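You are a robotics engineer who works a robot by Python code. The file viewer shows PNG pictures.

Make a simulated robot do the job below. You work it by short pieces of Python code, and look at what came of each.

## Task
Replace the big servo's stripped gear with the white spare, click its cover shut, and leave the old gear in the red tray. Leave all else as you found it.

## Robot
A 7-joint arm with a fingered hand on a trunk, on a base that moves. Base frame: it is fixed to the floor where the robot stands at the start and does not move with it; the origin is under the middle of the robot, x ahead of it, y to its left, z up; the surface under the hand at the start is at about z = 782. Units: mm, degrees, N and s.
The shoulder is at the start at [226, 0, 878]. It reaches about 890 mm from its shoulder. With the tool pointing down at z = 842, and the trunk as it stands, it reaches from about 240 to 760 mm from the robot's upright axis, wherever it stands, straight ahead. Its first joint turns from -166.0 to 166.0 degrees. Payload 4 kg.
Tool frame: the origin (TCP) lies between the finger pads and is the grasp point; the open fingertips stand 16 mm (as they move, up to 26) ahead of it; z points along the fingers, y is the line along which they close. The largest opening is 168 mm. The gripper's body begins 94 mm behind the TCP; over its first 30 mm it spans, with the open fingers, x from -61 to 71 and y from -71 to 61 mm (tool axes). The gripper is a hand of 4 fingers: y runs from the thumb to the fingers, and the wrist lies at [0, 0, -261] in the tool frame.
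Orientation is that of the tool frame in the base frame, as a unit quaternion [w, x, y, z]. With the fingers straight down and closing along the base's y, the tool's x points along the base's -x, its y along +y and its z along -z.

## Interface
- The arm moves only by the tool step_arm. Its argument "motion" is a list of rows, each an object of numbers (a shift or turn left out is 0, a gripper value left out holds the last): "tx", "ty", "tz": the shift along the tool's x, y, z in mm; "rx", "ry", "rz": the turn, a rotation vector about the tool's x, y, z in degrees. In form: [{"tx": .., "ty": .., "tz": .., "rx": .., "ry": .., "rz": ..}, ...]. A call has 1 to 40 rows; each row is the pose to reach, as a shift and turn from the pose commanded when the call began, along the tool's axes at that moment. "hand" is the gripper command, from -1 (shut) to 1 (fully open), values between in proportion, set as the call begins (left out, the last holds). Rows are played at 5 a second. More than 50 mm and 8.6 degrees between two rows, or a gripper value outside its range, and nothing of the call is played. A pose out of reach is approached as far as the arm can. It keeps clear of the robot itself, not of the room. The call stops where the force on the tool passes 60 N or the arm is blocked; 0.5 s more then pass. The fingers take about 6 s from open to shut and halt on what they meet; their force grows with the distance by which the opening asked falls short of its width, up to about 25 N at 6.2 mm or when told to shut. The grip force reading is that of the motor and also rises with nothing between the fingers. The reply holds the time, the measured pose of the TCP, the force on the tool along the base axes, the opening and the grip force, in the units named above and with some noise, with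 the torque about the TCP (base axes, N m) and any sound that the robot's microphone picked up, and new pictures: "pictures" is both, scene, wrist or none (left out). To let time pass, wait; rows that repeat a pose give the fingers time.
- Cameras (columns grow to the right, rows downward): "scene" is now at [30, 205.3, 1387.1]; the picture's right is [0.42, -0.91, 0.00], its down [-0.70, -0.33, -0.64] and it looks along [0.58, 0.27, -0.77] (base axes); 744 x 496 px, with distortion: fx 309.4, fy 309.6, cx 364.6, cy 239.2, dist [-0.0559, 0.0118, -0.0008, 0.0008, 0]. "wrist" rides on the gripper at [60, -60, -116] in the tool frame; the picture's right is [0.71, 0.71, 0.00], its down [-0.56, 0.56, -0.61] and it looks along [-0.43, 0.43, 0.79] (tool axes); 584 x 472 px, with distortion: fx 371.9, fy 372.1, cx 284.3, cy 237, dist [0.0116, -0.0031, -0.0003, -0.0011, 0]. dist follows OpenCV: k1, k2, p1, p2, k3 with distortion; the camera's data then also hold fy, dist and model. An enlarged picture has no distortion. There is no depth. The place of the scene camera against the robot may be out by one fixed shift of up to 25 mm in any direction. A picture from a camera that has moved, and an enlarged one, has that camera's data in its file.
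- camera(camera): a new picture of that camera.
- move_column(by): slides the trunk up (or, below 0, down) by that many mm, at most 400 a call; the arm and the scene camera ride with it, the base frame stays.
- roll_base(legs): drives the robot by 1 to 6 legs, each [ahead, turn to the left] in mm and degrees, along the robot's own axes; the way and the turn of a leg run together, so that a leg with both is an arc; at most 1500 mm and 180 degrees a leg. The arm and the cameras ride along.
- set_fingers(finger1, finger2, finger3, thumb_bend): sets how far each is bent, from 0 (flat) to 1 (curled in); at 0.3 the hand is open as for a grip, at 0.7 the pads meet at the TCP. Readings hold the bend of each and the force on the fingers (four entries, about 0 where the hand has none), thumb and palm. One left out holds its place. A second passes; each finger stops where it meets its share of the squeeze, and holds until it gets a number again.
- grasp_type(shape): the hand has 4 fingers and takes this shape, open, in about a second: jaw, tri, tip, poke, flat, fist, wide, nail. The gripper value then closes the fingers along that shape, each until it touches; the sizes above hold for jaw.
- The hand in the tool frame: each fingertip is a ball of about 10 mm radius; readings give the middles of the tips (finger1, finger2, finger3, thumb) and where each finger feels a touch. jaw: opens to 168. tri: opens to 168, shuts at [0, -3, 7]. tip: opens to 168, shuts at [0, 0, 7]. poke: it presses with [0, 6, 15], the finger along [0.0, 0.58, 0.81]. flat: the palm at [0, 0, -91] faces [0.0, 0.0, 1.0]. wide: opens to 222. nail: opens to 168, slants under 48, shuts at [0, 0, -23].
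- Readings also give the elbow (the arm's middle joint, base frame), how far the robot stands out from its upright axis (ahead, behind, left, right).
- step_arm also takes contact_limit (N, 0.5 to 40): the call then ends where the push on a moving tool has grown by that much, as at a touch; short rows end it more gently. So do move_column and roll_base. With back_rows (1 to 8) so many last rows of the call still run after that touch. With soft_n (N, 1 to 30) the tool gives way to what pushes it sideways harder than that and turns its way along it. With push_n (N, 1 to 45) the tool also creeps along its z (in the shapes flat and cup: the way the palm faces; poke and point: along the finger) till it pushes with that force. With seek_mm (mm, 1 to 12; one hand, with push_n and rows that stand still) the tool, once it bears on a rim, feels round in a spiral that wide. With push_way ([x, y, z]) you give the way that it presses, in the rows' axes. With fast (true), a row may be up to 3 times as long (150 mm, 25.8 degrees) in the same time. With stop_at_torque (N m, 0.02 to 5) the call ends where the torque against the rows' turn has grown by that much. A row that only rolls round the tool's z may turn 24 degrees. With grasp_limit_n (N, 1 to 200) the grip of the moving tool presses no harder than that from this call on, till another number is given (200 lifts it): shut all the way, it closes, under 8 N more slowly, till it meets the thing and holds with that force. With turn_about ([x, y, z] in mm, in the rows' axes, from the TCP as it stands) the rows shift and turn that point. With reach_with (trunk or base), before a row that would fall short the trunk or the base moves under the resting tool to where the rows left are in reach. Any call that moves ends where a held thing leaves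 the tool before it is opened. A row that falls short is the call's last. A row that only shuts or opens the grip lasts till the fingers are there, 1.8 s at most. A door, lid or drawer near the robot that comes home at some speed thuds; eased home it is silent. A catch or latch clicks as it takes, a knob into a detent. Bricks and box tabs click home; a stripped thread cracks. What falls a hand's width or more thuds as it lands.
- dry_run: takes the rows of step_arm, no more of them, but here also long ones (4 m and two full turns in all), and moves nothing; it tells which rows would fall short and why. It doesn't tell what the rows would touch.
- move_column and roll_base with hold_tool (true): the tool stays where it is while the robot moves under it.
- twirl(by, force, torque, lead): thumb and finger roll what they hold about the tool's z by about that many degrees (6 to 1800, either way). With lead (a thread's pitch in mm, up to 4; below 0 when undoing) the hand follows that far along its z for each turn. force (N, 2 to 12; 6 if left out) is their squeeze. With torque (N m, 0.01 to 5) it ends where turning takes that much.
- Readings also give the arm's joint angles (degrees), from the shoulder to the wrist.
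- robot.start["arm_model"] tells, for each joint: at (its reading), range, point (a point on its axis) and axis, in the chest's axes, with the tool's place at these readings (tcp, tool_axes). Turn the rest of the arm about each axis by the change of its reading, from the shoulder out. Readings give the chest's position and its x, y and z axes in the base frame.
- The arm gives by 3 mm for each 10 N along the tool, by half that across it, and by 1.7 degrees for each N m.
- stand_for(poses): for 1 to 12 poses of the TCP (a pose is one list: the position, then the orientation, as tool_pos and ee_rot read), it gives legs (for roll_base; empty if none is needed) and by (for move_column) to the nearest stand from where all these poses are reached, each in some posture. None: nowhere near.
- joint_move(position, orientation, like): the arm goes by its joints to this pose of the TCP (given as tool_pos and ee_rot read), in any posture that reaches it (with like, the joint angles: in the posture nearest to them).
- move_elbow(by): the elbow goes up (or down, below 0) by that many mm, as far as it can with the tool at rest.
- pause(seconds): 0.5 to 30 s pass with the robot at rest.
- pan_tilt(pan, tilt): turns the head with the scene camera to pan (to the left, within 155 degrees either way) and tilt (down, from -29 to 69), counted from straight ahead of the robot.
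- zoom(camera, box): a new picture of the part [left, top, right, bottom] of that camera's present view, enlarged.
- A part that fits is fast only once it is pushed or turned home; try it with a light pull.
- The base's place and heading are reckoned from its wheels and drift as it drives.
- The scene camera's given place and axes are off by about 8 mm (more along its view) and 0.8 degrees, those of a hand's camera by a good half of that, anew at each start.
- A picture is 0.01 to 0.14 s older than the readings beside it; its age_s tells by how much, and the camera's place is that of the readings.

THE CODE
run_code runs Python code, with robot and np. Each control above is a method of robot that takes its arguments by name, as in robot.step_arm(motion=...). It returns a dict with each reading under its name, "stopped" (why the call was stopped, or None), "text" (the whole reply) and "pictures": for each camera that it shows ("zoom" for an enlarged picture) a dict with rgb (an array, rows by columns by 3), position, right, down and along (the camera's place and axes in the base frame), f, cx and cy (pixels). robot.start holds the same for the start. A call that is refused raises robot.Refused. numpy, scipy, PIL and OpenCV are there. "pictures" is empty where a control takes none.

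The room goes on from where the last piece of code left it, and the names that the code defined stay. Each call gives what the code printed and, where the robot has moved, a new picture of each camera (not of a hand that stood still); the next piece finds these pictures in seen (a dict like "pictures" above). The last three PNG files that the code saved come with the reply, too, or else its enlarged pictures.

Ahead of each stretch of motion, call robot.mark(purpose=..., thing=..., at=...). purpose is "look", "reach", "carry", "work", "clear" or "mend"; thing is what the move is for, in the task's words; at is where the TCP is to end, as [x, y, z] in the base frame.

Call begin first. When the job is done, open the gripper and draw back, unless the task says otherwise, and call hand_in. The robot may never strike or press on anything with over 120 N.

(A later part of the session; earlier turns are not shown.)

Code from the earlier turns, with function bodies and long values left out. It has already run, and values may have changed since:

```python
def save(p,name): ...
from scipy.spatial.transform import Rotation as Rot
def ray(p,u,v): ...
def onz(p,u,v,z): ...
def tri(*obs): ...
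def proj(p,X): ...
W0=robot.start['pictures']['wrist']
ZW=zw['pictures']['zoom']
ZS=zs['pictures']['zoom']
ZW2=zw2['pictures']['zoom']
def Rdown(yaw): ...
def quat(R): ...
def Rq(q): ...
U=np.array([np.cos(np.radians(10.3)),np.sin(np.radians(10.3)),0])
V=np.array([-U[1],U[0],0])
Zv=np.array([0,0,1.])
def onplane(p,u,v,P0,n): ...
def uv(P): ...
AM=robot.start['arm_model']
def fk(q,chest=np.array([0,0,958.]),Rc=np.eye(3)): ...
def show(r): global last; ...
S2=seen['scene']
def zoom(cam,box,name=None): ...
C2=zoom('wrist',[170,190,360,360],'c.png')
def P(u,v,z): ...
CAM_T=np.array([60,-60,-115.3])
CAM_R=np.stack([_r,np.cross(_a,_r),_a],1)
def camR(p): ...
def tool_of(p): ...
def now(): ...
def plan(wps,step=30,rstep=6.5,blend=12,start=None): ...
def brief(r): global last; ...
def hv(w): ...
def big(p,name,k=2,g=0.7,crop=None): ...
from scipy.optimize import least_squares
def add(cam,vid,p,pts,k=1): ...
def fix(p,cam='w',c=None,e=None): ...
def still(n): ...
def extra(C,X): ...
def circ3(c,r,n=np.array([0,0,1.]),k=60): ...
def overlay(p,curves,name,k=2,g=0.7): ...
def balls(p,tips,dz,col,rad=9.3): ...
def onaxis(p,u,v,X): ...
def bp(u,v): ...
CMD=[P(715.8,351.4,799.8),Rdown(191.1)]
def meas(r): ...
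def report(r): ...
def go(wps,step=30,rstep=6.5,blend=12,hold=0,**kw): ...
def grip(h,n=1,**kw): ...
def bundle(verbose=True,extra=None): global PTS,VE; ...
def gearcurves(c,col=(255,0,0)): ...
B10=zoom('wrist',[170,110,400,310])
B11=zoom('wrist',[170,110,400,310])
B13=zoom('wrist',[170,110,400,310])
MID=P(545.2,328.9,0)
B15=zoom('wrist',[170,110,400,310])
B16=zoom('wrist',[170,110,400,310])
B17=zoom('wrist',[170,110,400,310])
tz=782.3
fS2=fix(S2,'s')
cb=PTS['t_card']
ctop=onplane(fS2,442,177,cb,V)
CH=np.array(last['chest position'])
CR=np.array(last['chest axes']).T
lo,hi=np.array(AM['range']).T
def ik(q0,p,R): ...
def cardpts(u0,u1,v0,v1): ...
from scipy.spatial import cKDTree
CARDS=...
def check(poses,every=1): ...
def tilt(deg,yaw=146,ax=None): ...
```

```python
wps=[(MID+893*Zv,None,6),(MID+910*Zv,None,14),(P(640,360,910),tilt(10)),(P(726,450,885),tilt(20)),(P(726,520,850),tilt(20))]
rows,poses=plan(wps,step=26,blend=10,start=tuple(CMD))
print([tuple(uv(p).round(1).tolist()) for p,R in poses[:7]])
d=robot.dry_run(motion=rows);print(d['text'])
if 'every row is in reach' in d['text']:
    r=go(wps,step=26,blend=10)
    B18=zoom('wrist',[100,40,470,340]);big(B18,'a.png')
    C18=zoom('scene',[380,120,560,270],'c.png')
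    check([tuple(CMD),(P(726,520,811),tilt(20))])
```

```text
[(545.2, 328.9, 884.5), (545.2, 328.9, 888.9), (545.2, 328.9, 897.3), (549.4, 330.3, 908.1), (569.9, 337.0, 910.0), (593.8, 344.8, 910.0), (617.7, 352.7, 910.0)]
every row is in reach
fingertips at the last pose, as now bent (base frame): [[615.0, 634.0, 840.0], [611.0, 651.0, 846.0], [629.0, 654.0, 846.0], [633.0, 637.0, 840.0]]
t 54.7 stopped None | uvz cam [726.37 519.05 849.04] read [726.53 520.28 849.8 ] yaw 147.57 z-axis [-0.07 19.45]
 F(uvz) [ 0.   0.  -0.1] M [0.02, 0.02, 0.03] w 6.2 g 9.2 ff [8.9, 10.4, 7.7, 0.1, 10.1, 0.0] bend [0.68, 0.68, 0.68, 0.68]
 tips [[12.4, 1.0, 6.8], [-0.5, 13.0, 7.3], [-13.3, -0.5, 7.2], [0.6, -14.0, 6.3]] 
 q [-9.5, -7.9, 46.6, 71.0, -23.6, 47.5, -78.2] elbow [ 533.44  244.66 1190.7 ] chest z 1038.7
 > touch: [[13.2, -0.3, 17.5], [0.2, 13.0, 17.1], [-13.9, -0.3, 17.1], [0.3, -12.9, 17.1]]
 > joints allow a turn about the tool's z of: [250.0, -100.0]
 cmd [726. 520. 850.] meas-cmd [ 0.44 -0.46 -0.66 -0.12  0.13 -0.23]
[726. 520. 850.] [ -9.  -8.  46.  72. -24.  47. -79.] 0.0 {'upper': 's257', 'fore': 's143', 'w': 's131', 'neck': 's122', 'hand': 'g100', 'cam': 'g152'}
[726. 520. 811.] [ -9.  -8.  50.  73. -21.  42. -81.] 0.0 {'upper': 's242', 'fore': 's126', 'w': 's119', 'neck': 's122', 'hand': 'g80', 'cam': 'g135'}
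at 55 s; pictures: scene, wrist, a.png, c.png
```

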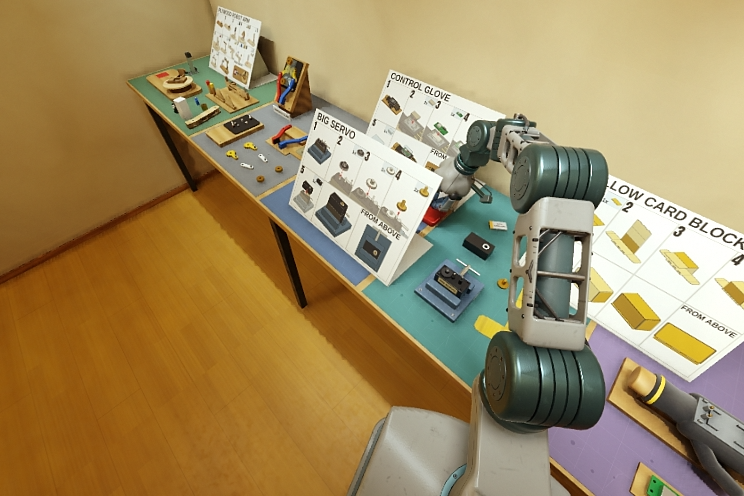

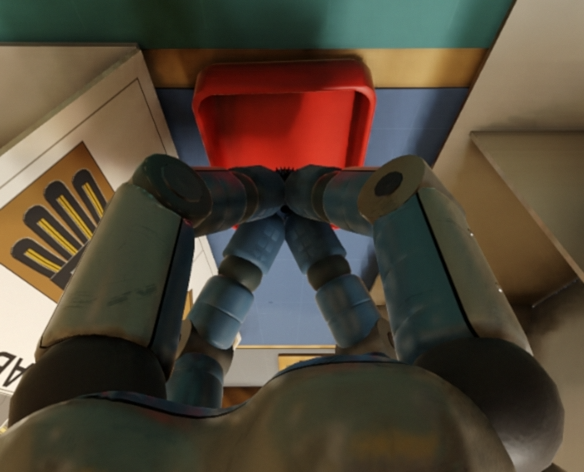

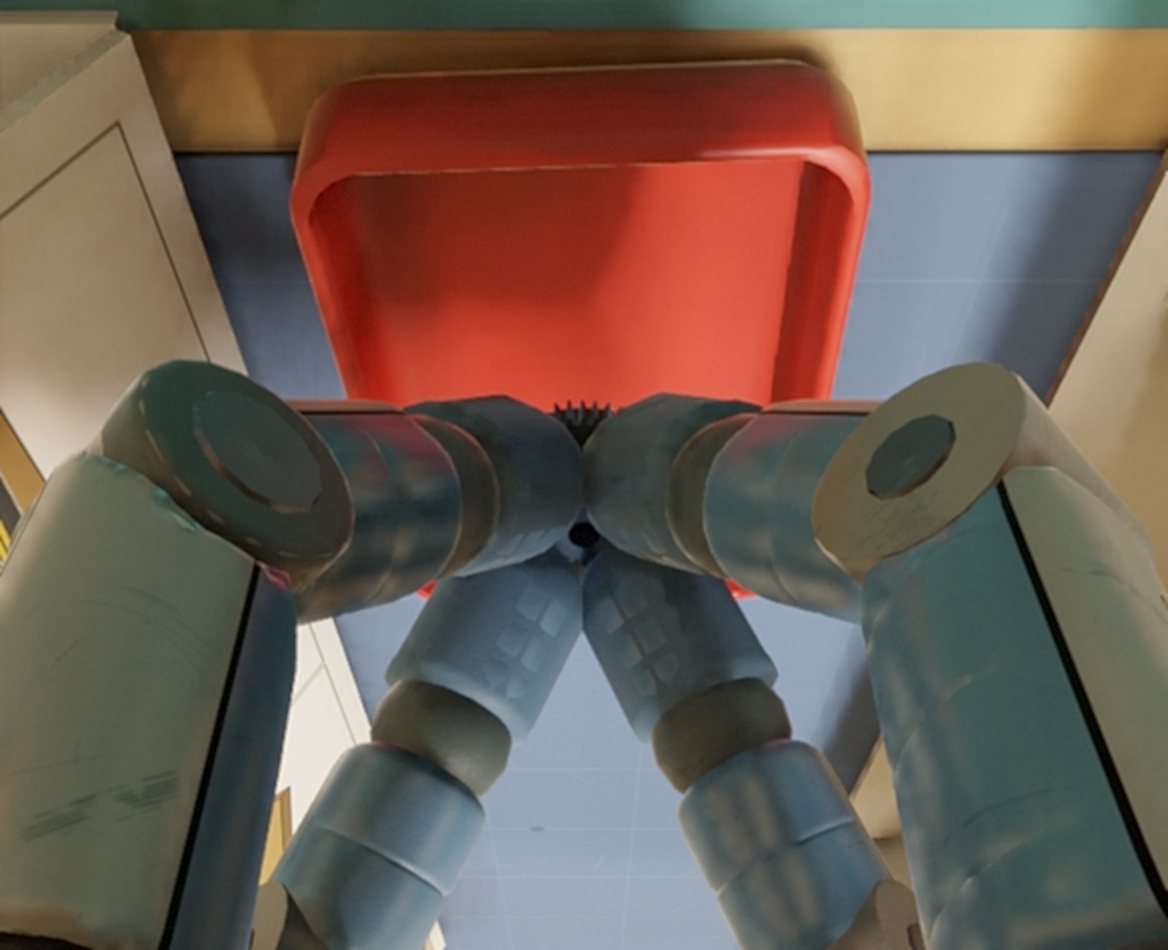

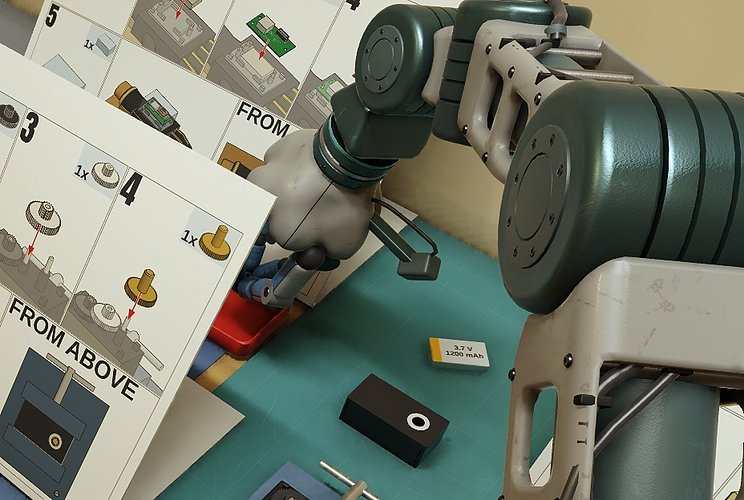

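```python
f18=fix(B18)
print([uv(onz(f18,u/2,v/2,782.3)) for u,v in [(360,78),(790,60),(118,12)]])
for z in (800,805): print([uv(onz(f18,u/2,v/2,z)) for u,v in [(580,165),(310,220),(855,205),(745,598)]])
r=go([(P(726,526,820),None,10)],step=10)
if r['stopped'] is None:
    r=go([(P(726,526,805),None)],step=1.5,contact_limit=2)
B19=zoom('wrist',[100,40,470,340]);big(B19,'a.png')
C19=zoom('scene',[410,170,500,240],'c.png')
```

```text
[array([757.56, 492.25, 782.3 ]), array([696.31, 489.19, 782.3 ]), array([789.03, 482.62, 782.3 ])]
[array([726.03, 493.33, 800.  ]), array([764.59, 502.69, 800.  ]), array([687.15, 499.74, 800.  ]), array([689.97, 601.83, 800.  ])]
[array([726.05, 489.56, 805.  ]), array([763.21, 498.58, 805.  ]), array([688.59, 495.74, 805.  ]), array([691.3 , 594.12, 805.  ])]
t 56.1 stopped None | uvz cam [725.95 523.62 819.49] read [728.22 527.29 821.3 ] yaw 147.48 z-axis [ 0.   19.56]
 F(uvz) [ 0.06 -1.33 -0.3 ] M [-0.01, 0.02, 0.03] w 6.2 g 9.5 ff [8.8, 10.3, 7.5, 0.0, 10.2, 0.0] bend [0.68, 0.68, 0.68, 0.68]
 tips [[12.4, 1.0, 6.8], [-0.5, 13.0, 7.3], [-13.3, -0.5, 7.2], [0.6, -14.0, 6.3]] 
 q [-9.8, -8.2, 50.1, 70.7, -22.0, 44.3, -79.7] elbow [ 540.05  254.74 1179.2 ] chest z 1038.7
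 > touch: [[12.7, 0.0, 17.2], [0.1, 12.0, 17.3], [-13.0, -0.2, 17.0], [0.4, -13.3, 17.4]]
 > joints allow a turn about the tool's z of: [250.0, -100.0]
 cmd [726. 526. 820.] meas-cmd [ 0.85 -0.91  0.21 -0.01  0.13 -0.29]
t 58.5 stopped stopped in row 9: the force on the tool changed by as much as was asked; the commanded pose now lies on the row's line, as far along as the tool got | uvz cam [727.61 524.31 810.77] read [726.41 526.3  811.7 ] yaw 147.53 z-axis [ 0.11 19.6 ]
 F(uvz) [-0.43 -0.13  0.7 ] M [-0.04, -0.01, -0.03] w 5.9 g 8.8 ff [9.2, 10.3, 7.6, 0.0, 10.6, 0.0] bend [0.68, 0.68, 0.68, 0.68]
 tips [[12.4, 1.0, 6.8], [-0.5, 13.0, 7.3], [-13.3, -0.5, 7.2], [0.6, -14.0, 6.3]] 
 q [-9.8, -8.4, 51.0, 71.2, -21.5, 43.0, -80.3] elbow [ 541.32  257.26 1177.8 ] chest z 1038.7
 > touch: [[13.1, -0.6, 16.4], [-0.4, 12.6, 16.9], [-12.7, -0.1, 16.8], [-0.1, -12.7, 16.7]]
 > joints allow a turn about the tool's z of: [250.0, -100.0]
 > stopped in row 9: the force on the tool changed by as much as was asked; the commanded pose now lies on the row's line, as far along as the tool got
 cmd [726.   526.   811.14] meas-cmd [ 1.13 -0.89  0.    0.01  0.07 -0.27]
at 58 s; pictures: scene, wrist, a.png, c.png
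```

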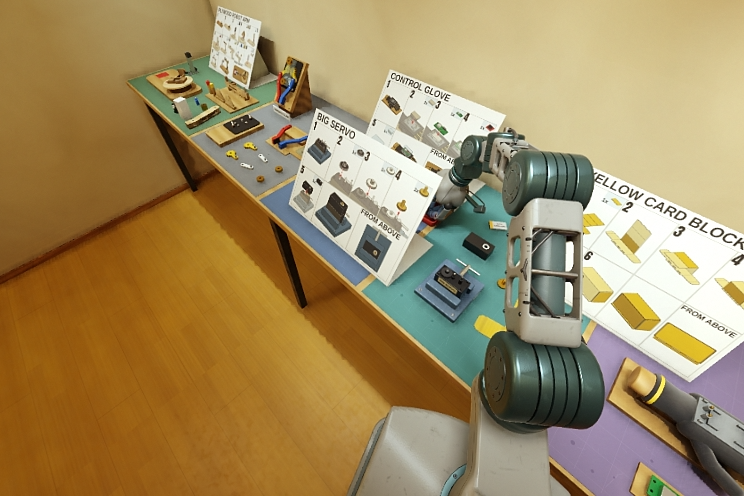

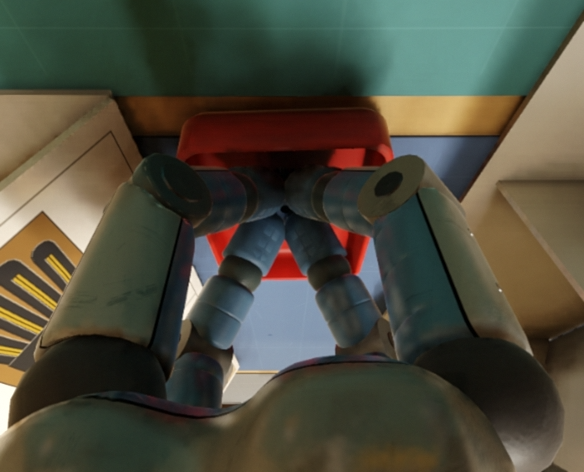

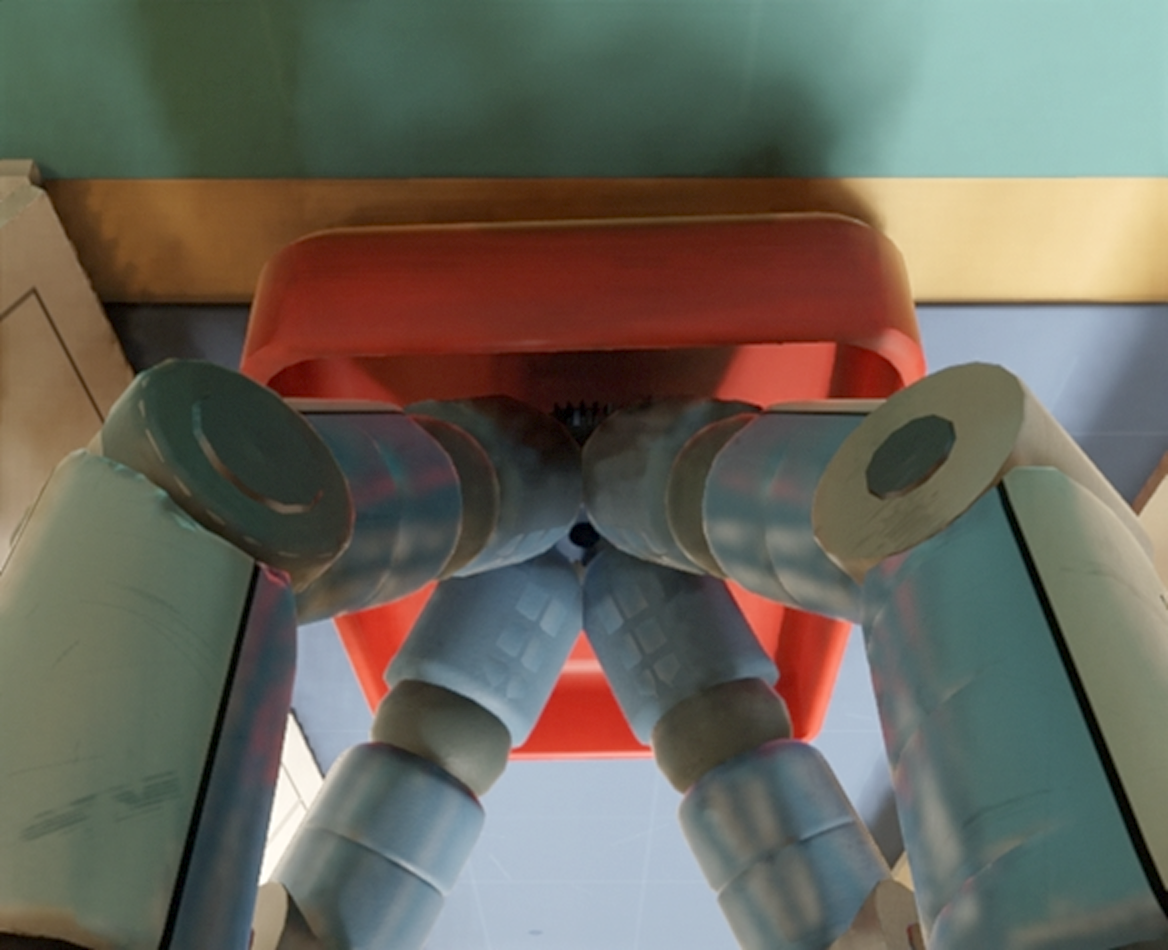

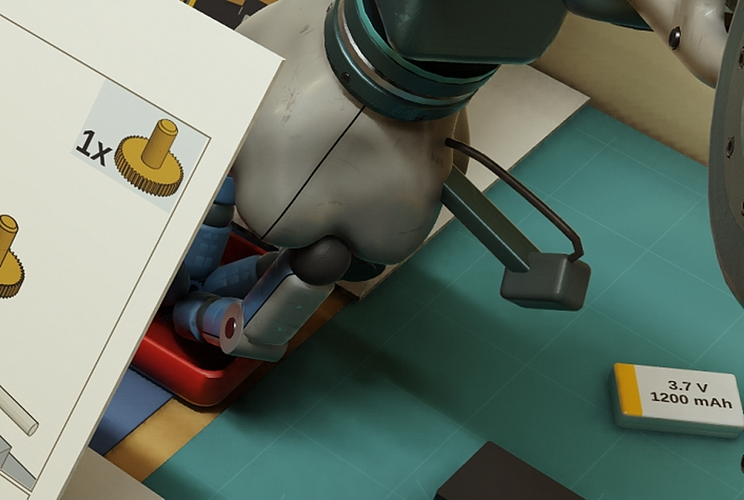

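```python
robot.mark(purpose='clear',thing="stripped gear in the red tray",at=list(P(726,490,875)))
r=grip(hv(17))
r=go([(P(726,518,845),None,14),(P(726,490,875),None)],step=24,blend=10)
B20=zoom('wrist',[100,40,470,340]);big(B20,'a.png')
fZW=fix(ZW);fW0=fix(W0)
drift=PTS['scrR']-onz(fix(ZW2),409,124,PTS['scrR'][2]);print('drift',uv(drift))
SP=onz(fZW,170+444/4,110+594/4,782.3+11.5)+drift;print('spare',uv(SP),uv(onz(fZW,170+485/4,110+515/4,787.3)+drift))
print('board',[uv(onz(fW0,u,v,794)+drift) for u,v in [(130,128),(22,65),(108,182)]])
print('glove cuff',uv(onz(fix(ZS,'s'),440,35,820)),uv(onz(fix(ZS,'s'),387,170,794)))
SP[2]=0
wps=[(P(700,400,915),tilt(14)),(P(620,150,915),Rdown(146)),(SP+870*Zv,None),(SP+840*Zv,None,18)]
rows,poses=plan(wps+[(SP+803*Zv,None)],step=40,blend=20,start=tuple(CMD))
print(robot.dry_run(motion=rows)['text']);check(poses,3)
C20=zoom('scene',[420,240,500,310]);big(C20,'c.png',k=4,crop=[190,150,470,390])
```

```text
t 59.6 stopped None | uvz cam [727.6  524.33 810.49] read [726.43 526.4  811.5 ] yaw 147.53 z-axis [ 0.11 19.61]
 F(uvz) [ 0.3  -0.56  1.2 ] M [0.02, -0.01, 0.01] w 17.3 g 0.1 ff [0.0, 0.0, 0.1, 0.1, 0.1, 0.0] bend [0.66, 0.66, 0.66, 0.66]
 tips [[18.7, 0.2, 6.6], [-0.5, 17.4, 6.6], [-18.0, 0.9, 7.1], [0.5, -17.9, 7.1]] 
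 q [-9.8, -8.4, 51.1, 71.2, -21.5, 43.0, -80.3] elbow [ 541.32  257.26 1177.8 ] chest z 1038.7
 > mean force: [-0.2, -0.06, 0.1]
 > joints allow a turn about the tool's z of: [250.0, -100.0]
 cmd [726.   526.   811.14] meas-cmd [ 1.13 -0.85 -0.25  0.02  0.07 -0.27]
t 61.4 stopped None | uvz cam [727.6  489.4  874.85] read [725.83 490.12 873.9 ] yaw 147.33 z-axis [ 0.14 19.59]
 F(uvz) [-0.4  -1.65 -1.  ] M [0.01, 0.03, -0.03] w 17.2 g 0.1 ff [0.1, 0.0, 0.0, 0.0, 0.0, 0.2] bend [0.66, 0.66, 0.66, 0.66]
 tips [[18.7, 0.2, 6.6], [-0.5, 17.4, 6.6], [-18.0, 0.9, 7.1], [0.5, -17.9, 7.1]] 
 q [-6.8, -8.5, 40.0, 77.2, -24.6, 48.0, -79.4] elbow [ 527.34  219.45 1218.8 ] chest z 1038.7
 > joints allow a turn about the tool's z of: [250.0, -100.0]
 cmd [726. 490. 875.] meas-cmd [ 0.89 -0.31 -0.53 -0.02  0.02 -0.43]
drift [-5.17  0.57  0.  ]
spare [525.62 -29.51 793.8 ] [525.03 -29.72 787.3 ]
board [array([564.27, -57.4 , 794.  ]), array([ 562.58, -148.45,  794.  ]), array([631.21, -55.62, 794.  ])]
glove cuff [620.12 -64.36 820.  ] [566.63 -51.37 794.  ]
every row is in reach
fingertips at the last pose, as now bent (base frame): [[510.0, 51.0, 795.0], [505.0, 76.0, 794.0], [530.0, 80.0, 794.0], [535.0, 55.0, 794.0]]
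[722. 478. 880.] [ -6.  -9.  38.  80. -24.  49. -81.] 0.0 {'upper': 's302', 'fore': 's181', 'w': 's152', 'neck': 's121', 'hand': 'g119', 'cam': 'y140'}
[694. 381. 914.] [ -1. -11.  21.  98. -18.  53. -88.] 0.0 {'upper': 's375', 'fore': 's240', 'w': 's195', 'neck': 's134', 'hand': 's129', 'cam': 'y146'}
[658. 269. 915.] [  6. -14.   6. 117. -10.  54. -99.] 0.0 {'upper': 's415', 'fore': 's299', 'w': 's249', 'neck': 's202', 'hand': 'y142', 'cam': 'y180'}
[621. 157. 914.] [  13.  -16.   -8.  132.   -1.   56. -112.] 0.0 {'upper': 'y426', 'fore': 's360', 'w': 'y291', 'neck': 'y234', 'hand': 'y171', 'cam': 'y216'}
[570.  54. 891.] [  33.  -29.  -19.  147.   -0.   52. -119.] 0.0 {'upper': 'y428', 'fore': 'y396', 'w': 'y324', 'neck': 'y267', 'hand': 'y204', 'cam': 'y249'}
[526. -28. 860.] [  70.  -68.  -11.  147.   -0.   44. -118.] 0.0 {'upper': 'y476', 'fore': 'y415', 'w': 'y345', 'neck': 'y289', 'hand': 'y226', 'cam': 'y271'}
[526. -30. 803.] [  76.  -75.    4.  147.    0.   29. -117.] 0.0 {'upper': 'y487', 'fore': 'y380', 'w': 'y317', 'neck': 'y261', 'hand': 'y207', 'cam': 'y243'}
at 61 s; pictures: scene, wrist, a.png, c.png
```

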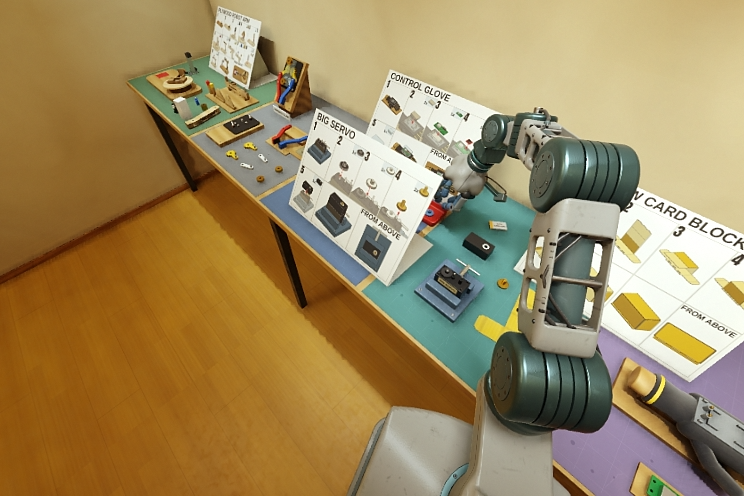

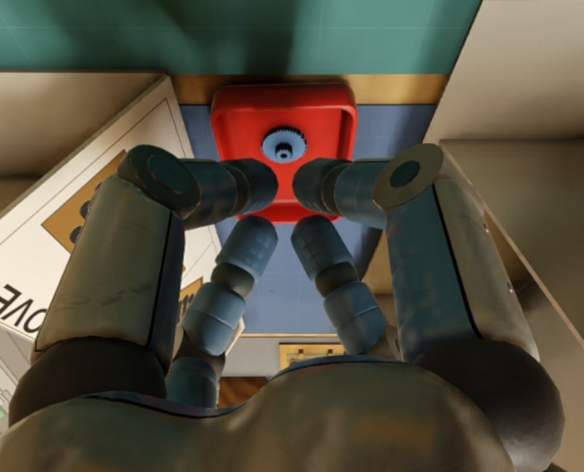

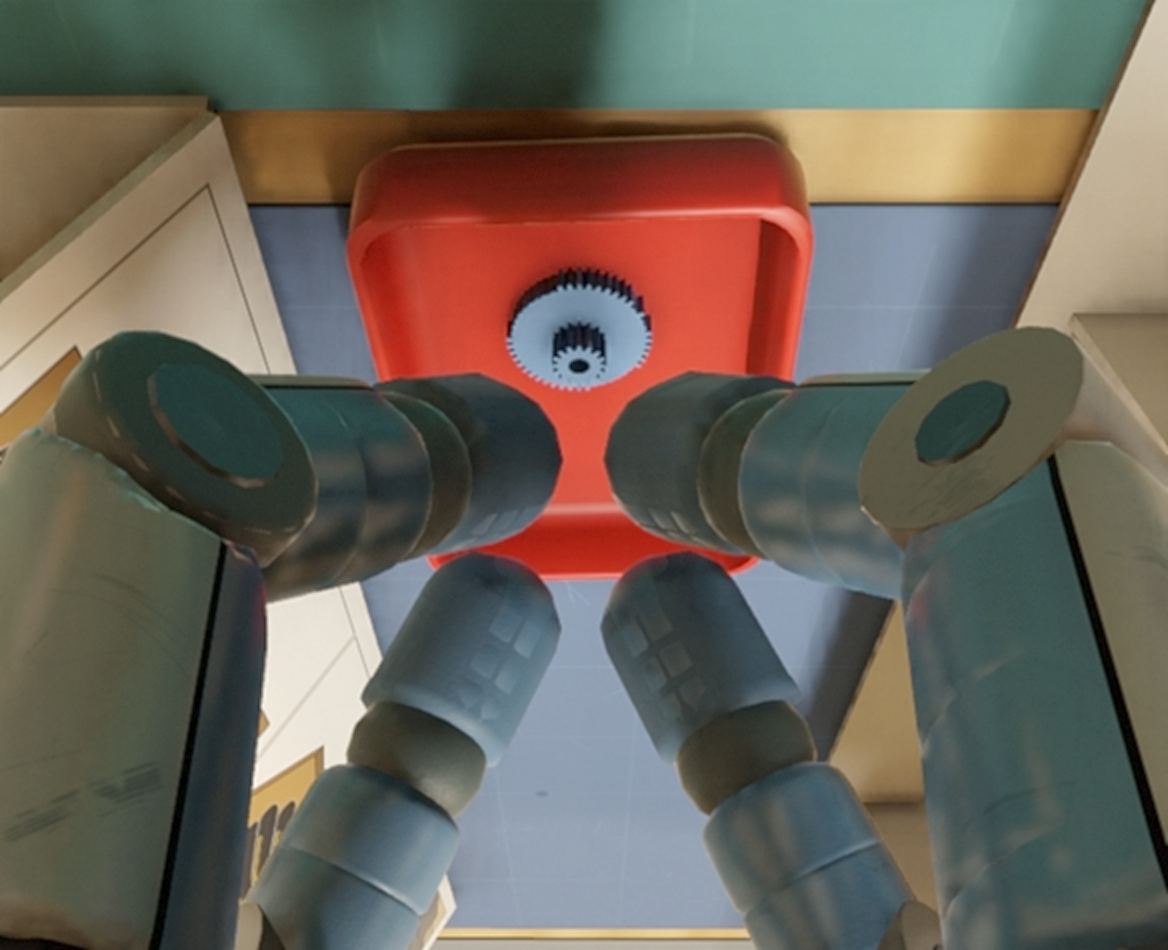

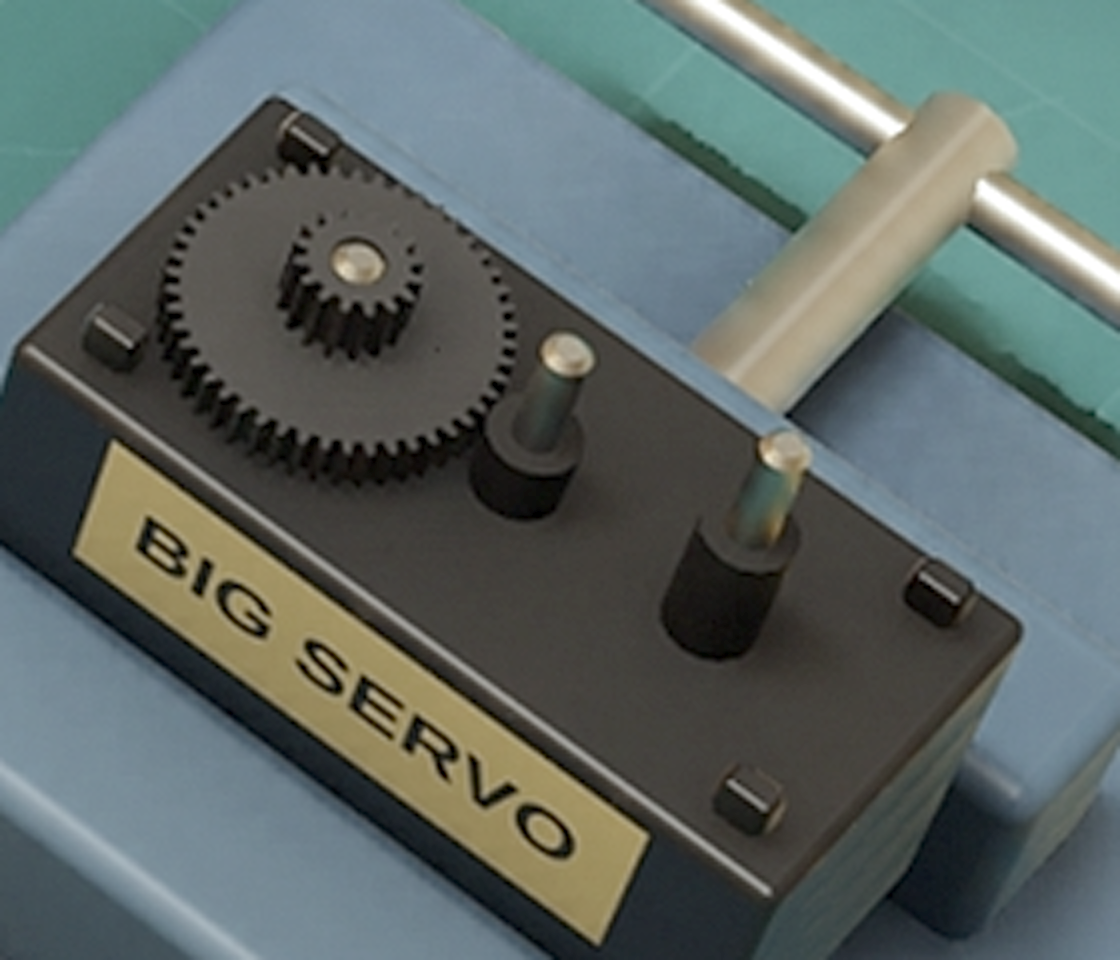

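```python
robot.mark(purpose='reach',thing="white spare gear",at=list(SP+803*Zv))
r=go([(P(700,400,915),tilt(14)),(P(620,150,915),Rdown(146)),(SP+885*Zv,None,22)],step=40,blend=20,hold=1)
W21=robot.camera(camera='wrist')['pictures']['wrist']
c=proj(fix(W21),SP+788*Zv)[0];print(c)
B21=zoom('wrist',[c[0]-50,c[1]-40,c[0]+50,c[1]+40])
overlay(fix(B21),[(circ3(SP+793.8*Zv,2.3),(255,0,0)),(circ3(SP+787.3*Zv,15),(255,0,0))],'a.png',g=1)
```

```text
t 66.1 stopped None | uvz cam [524.05 -29.19 883.09] read [524.21 -29.3  881.8 ] yaw 145.75 z-axis [-0.26  0.06]
 F(uvz) [-0.21 -0.06  0.2 ] M [-0.01, -0.05, 0.03] w 17.2 g 0.1 ff [0.0, 0.0, 0.1, 0.1, 0.1, 0.0] bend [0.66, 0.66, 0.66, 0.66]
 tips [[18.7, 0.2, 6.6], [-0.5, 17.4, 6.6], [-18.0, 0.9, 7.1], [0.5, -17.9, 7.1]] 
 q [68.2, -65.6, -16.6, 146.4, -0.3, 50.4, -117.7] elbow [ 292.08 -105.32 1299.9 ] chest z 1038.2
 > joints allow a turn about the tool's z of: [290.0, -50.0]
 cmd [525.62 -29.51 885.  ] meas-cmd [-1.5   0.28 -2.43  0.05  0.26 -0.28]
[279.9  129.59]
at 66 s; pictures: scene, wrist, a.png
```

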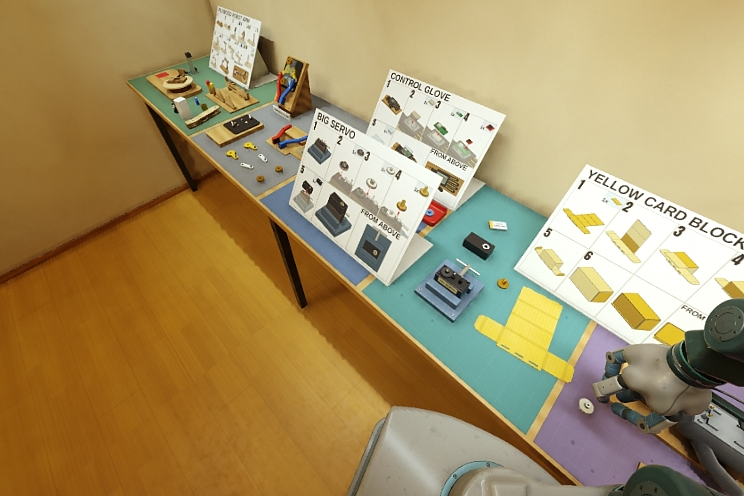

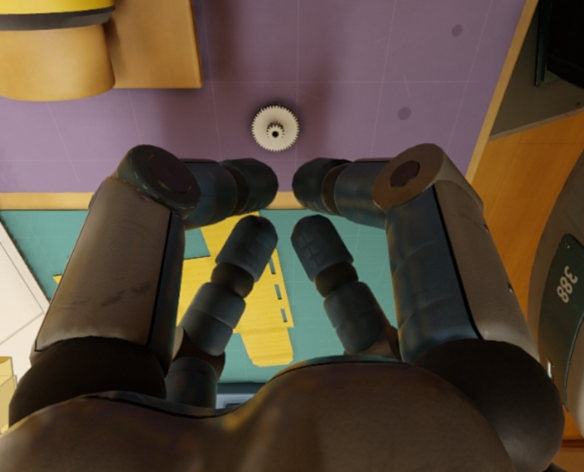

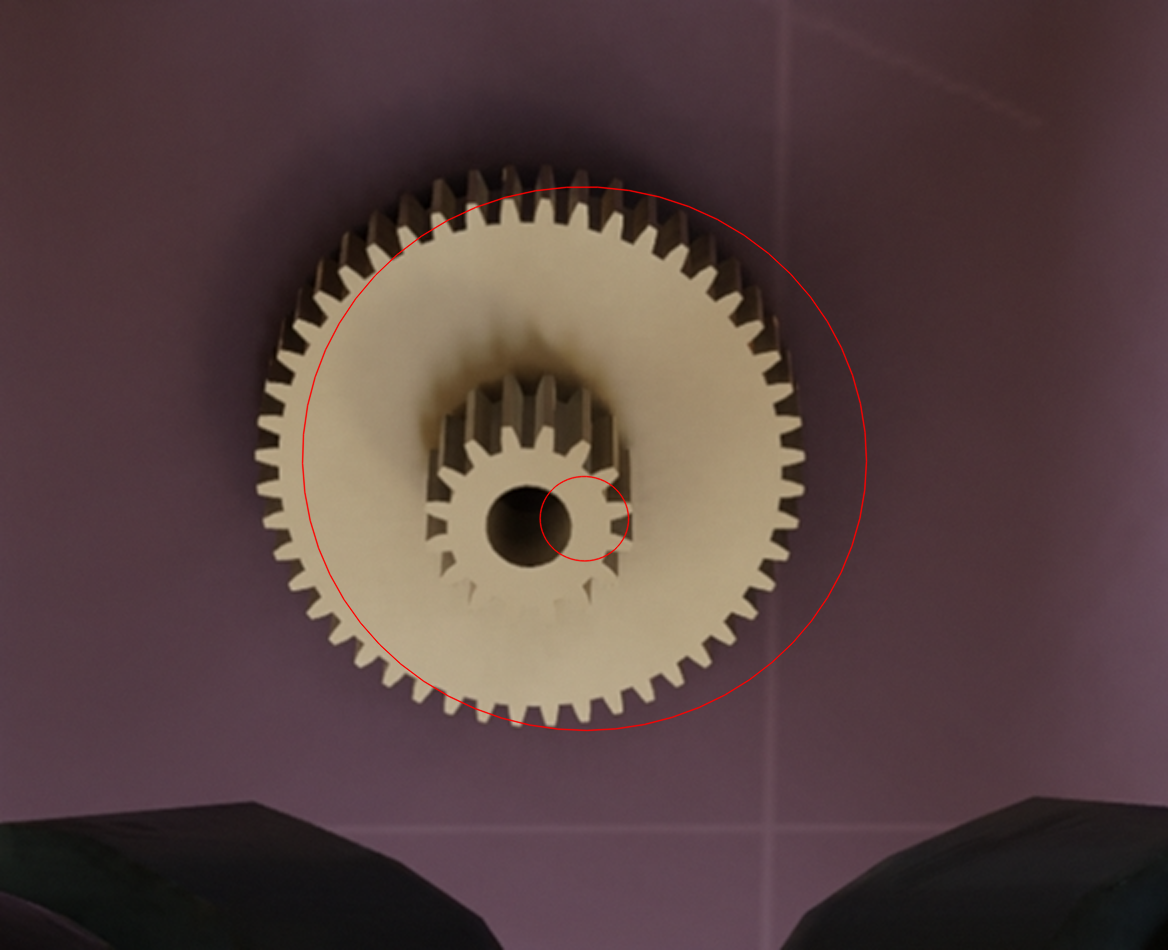

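```python
SP=onz(fix(B21),529/2-.25,526/2-.25,793.8);print(uv(SP),uv(onz(fix(B21),530/2-.25,468/2-.25,787.3)));SP[2]=0
CMD[0]=CMD[0]+P(-0.3,0,-0.6)
CMD[1]=Rot.from_rotvec(np.radians(P(0,0.1,-0.15))).as_matrix()@CMD[1]
r=go([(SP+840*Zv,Rdown(146)),(SP+817*Zv,None,10)],step=18,blend=6,hold=1)
W22=robot.camera(camera='wrist')['pictures']['wrist']
B22=zoom('wrist',[170,110,400,310])
overlay(fix(B22),[(circ3(SP+793.8*Zv,2.3),(255,0,0)),(circ3(SP+787.3*Zv,14.7),(255,0,0))],'a.png')
C22=zoom('scene',[530,350,680,460],'c.png')
```

```text
[528.48 -29.1  793.8 ] [528.5  -29.57 787.3 ]
t 67.8 stopped None | uvz cam [526.33 -29.97 815.49] read [526.28 -27.95 815.5 ] yaw 145.74 z-axis [-0.35 -0.01]
 F(uvz) [-0.51 -0.01  0.9 ] M [-0.01, -0.06, -0.01] w 17.2 g 0.1 ff [0.1, 0.0, 0.0, 0.0, 0.1, 0.1] bend [0.66, 0.66, 0.66, 0.66]
 tips [[18.7, 0.2, 6.6], [-0.5, 17.4, 6.6], [-18.0, 0.9, 7.1], [0.5, -17.9, 7.1]] 
 q [78.5, -78.3, 3.1, 144.3, -0.2, 32.9, -115.4] elbow [ 355.31  -91.81 1298.5 ] chest z 1038.6
 > joints allow a turn about the tool's z of: [280.0, -50.0]
 cmd [528.48 -29.1  817.  ] meas-cmd [-2.17 -0.06 -1.51  0.01  0.3  -0.28]
at 68 s; pictures: scene, wrist, a.png, c.png
```

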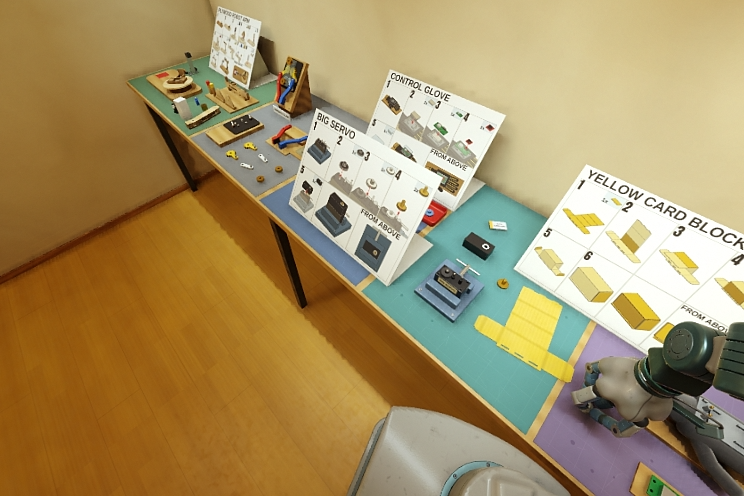

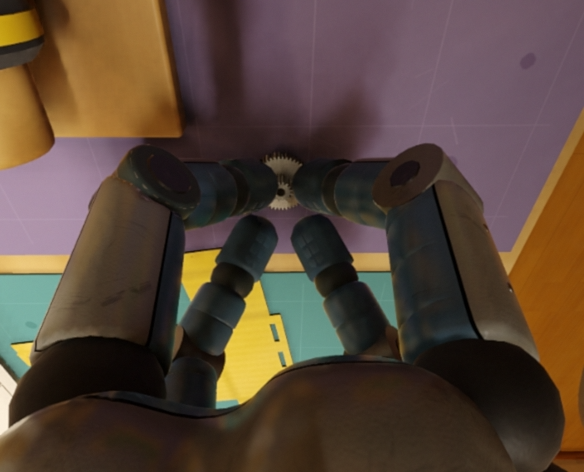

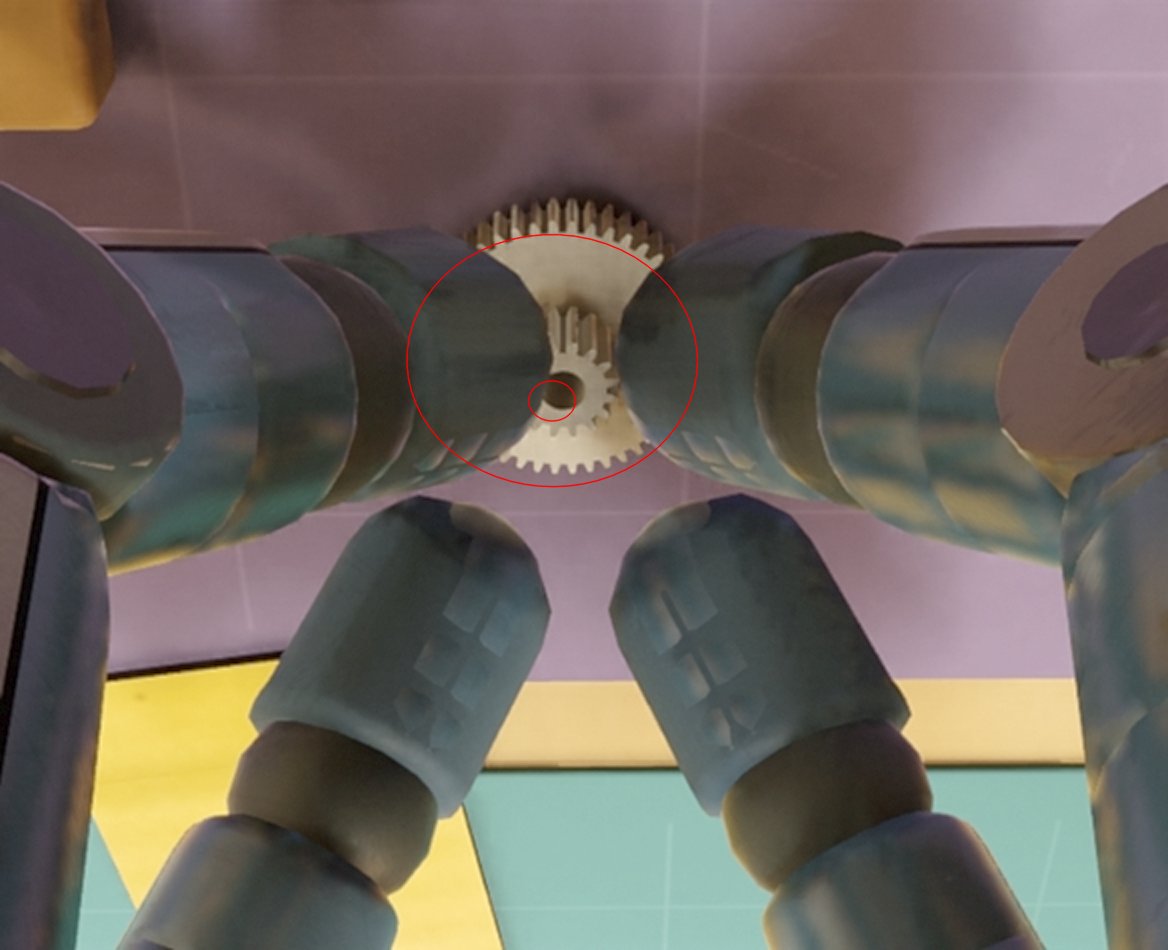

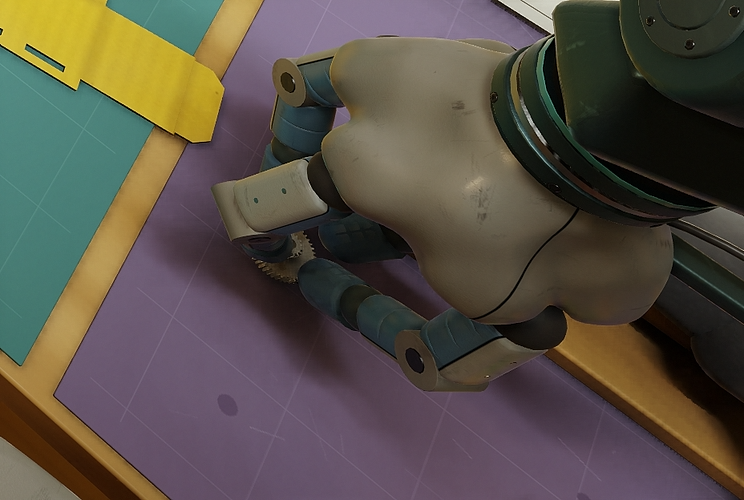

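```python
def intool(p):
    # the same picture with its camera given in a level frame on the tool: u, v as at yaw 146, z up from the TCP
    q=dict(p);R=Rdown(146);q['position']=R@CAM_T;q['right'],q['down'],q['along']=(R@CAM_R).T
    return fix(q)
def tp(p,u,v,z,k=2): return uv(onz(intool(p),(u+.5)/k-.5,(v+.5)/k-.5,z))
print('old gear held',tp(B16,583.5,469,-10.3),tp(B17,583.5,469,-10.3),'at touch',tp(B15,586,480,-8.6))
print('brass held',tp(B10,578,527,-1.3),tp(B11,578,527,-1.3),tp(B13,576,531,-1))
for z in (-32,-33,-34):
    print(z,tp(B22,562,390,z+11.5),tp(B22,169,76,z),tp(B22,705,76,z),tp(B22,684,512,z),tp(B22,235,512,z))
for z in (-22.5,-23.5): print(z,tp(B13,612,97,z),tp(B13,600,879,z),tp(B13,150,554,z))
```

```text
old gear held [ -0.83   1.27 -10.3 ] [ -0.83   1.27 -10.3 ] at touch [-1.06  1.35 -8.6 ]
brass held [-0.31  1.45 -1.3 ] [-0.31  1.45 -1.3 ] [-0.13  1.67 -1.  ]
-32 [  1.25  -1.06 -20.5 ] [ 37.85 -27.71 -32.  ] [-11.92 -28.08 -32.  ] [-12.19  21.58 -32.  ] [ 37.33  21.92 -32.  ]
-33 [  1.25  -0.45 -21.5 ] [ 38.09 -27.31 -33.  ] [-12.   -27.68 -33.  ] [-12.27  22.29 -33.  ] [ 37.56  22.63 -33.  ]
-34 [  1.26   0.16 -22.5 ] [ 38.32 -26.91 -34.  ] [-12.08 -27.28 -34.  ] [-12.35  23.   -34.  ] [ 37.79  23.35 -34.  ]
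-22.5 [ -3.09 -29.91 -22.5 ] [ -3.56  70.32 -22.5 ] [ 44.71  20.64 -22.5 ]
-23.5 [ -3.11 -29.5  -23.5 ] [ -3.59  71.4  -23.5 ] [ 45.01  21.39 -23.5 ]
at 68 s; pictures: none, as the robot has not moved
```

```python
OFF=P(-2,0,-1.5);CMD[0]=CMD[0]+OFF
CMD[1]=Rot.from_rotvec(np.radians(P(0,0.25,-0.15))).as_matrix()@CMD[1]
SP=CMD[0]+P(1.9,-1.0,0);SP[2]=0
r=go([(SP+809*Zv,Rdown(146),3),(SP+798*Zv,None,1.3)],step=3,blend=0,contact_limit=2.5)
B23=zoom('wrist',[170,110,400,310]);big(B23,'a.png')
```

```text
t 70.7 stopped stopped in row 12: the force on the tool changed by as much as was asked; the commanded pose now lies on the row's line, as far along as the tool got | uvz cam [528.6  -30.43 801.56] read [528.98 -29.86 800.7 ] yaw 146.17 z-axis [0.39 0.05]
 F(uvz) [-0.42  0.48  1.5 ] M [0.04, 0.04, 0.0] w 17.7 g 0.0 ff [0.3, 1.1, 0.2, 0.1, 0.0, 0.0] bend [0.66, 0.66, 0.66, 0.66]
 tips [[18.7, 0.2, 6.6], [-1.0, 16.9, 6.8], [-18.0, 0.9, 7.1], [0.5, -17.9, 7.1]] 
 q [89.3, -89.6, 10.9, 137.8, 0.1, 30.9, -115.4] elbow [ 359.86  -91.93 1288.3 ] chest z 1037.4
 > touch: [[13.4, -0.1, 13.7], [-0.6, 13.7, 14.0], -, -]
 > joints allow a turn about the tool's z of: [280.0, -50.0]
 > stopped in row 12: the force on the tool changed by as much as was asked; the commanded pose now lies on the row's line, as far along as the tool got
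 cmd [528.38 -30.1  801.22] meas-cmd [ 0.37 -0.1   0.    0.04 -0.43  0.19]
at 71 s; pictures: scene, wrist, a.png
```

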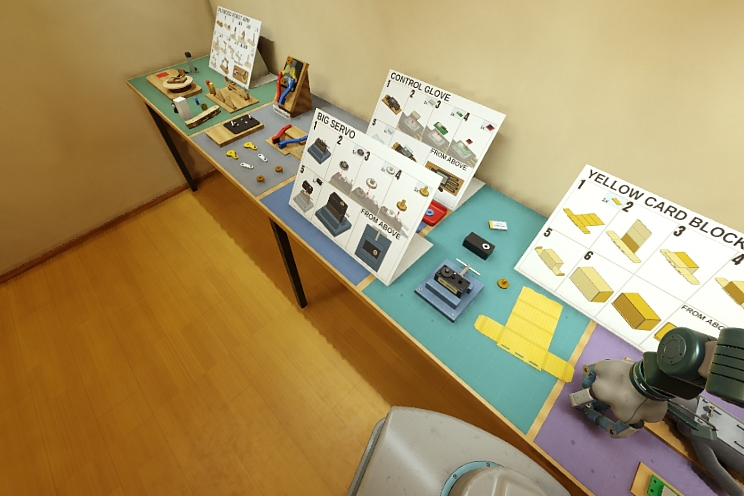

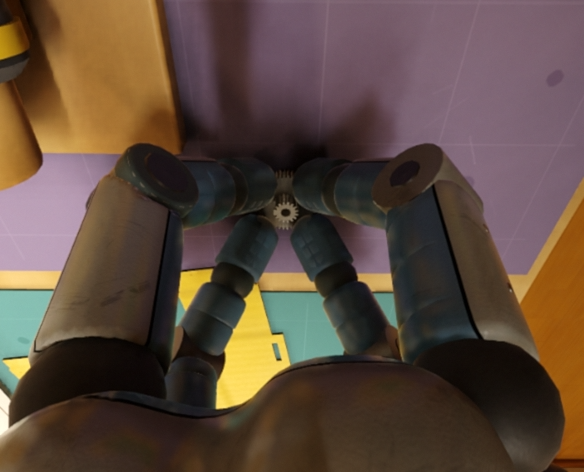

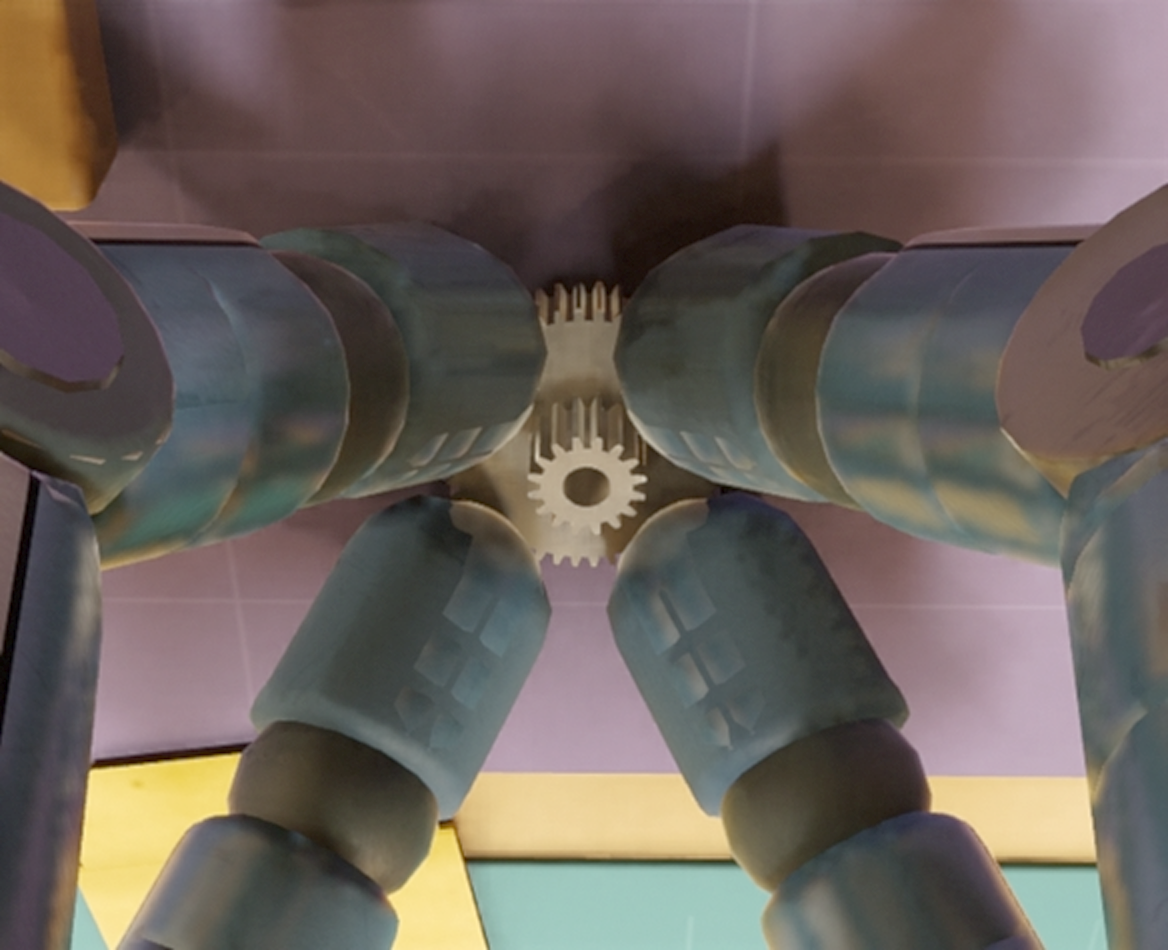

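```python
r=grip(-1,3,grasp_limit_n=9)
B24=zoom('wrist',[170,110,400,310]);big(B24,'b.png')
if min(r['finger forces'][i] for i in (0,1,2,4))>4:
    robot.mark(purpose='carry',thing="white spare gear",at=list(MID+875*Zv))
    CMD[1]=Rot.from_rotvec(np.radians(P(0,-0.35,0.15))).as_matrix()@CMD[1]
    r=go([(SP+835*Zv,Rdown(146))],step=9)
    B25=zoom('wrist',[170,110,400,310]);big(B25,'a.png')
```

```text
t 72.5 stopped None | uvz cam [529.86 -30.42 802.62] read [529.42 -29.13 802.8 ] yaw 146.25 z-axis [0.42 0.02]
 F(uvz) [-0.4   0.58  6.9 ] M [-0.01, -0.03, 0.05] w 8.1 g 8.7 ff [10.6, 9.3, 10.6, 0.0, 8.5, 0.0] bend [0.68, 0.68, 0.68, 0.68]
 tips [[14.2, -0.6, 6.9], [0.2, 14.1, 6.6], [-13.3, -0.2, 7.0], [0.6, -12.9, 6.0]] 
 q [89.3, -89.7, 10.6, 137.7, 0.1, 31.3, -115.5] elbow [ 356.54  -90.1  1290.  ] chest z 1037.4
 > mean force: [-0.55, 0.43, 6.52]
 > touch: [[13.6, 2.8, 16.6], [-2.6, 13.7, 16.6], [-12.9, -2.1, 17.3], [2.9, -12.5, 16.7]]
 > joints allow a turn about the tool's z of: [280.0, -50.0]
 cmd [528.38 -30.1  801.22] meas-cmd [ 1.31  0.19  1.48  0.02 -0.44  0.23]
t 74.0 stopped None | uvz cam [530.27 -30.84 835.75] read [528.47 -28.76 835.7 ] yaw 145.64 z-axis [-0.16 -0.03]
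 F(uvz) [-0.65  0.32  0.3 ] M [-0.03, -0.01, 0.0] w 8.0 g 8.8 ff [9.1, 8.2, 9.4, 0.0, 7.8, 0.1] bend [0.68, 0.68, 0.68, 0.68]
 tips [[14.2, -0.6, 6.9], [0.2, 14.1, 6.6], [-13.3, -0.2, 7.0], [0.6, -12.9, 6.0]] 
 q [88.9, -89.1, 4.8, 136.2, -0.2, 39.2, -115.0] elbow [ 332.2  -101.53 1295.1 ] chest z 1037.4
 > touch: [[13.8, 3.2, 17.7], [-3.3, 15.0, 16.2], [-13.2, -2.1, 17.3], [2.7, -13.0, 17.6]]
 > joints allow a turn about the tool's z of: [290.0, -50.0]
 cmd [528.38 -30.1  835.  ] meas-cmd [ 1.17  0.09  0.73  0.04  0.1  -0.33]
at 74 s; pictures: scene, wrist, b.png, a.png
```

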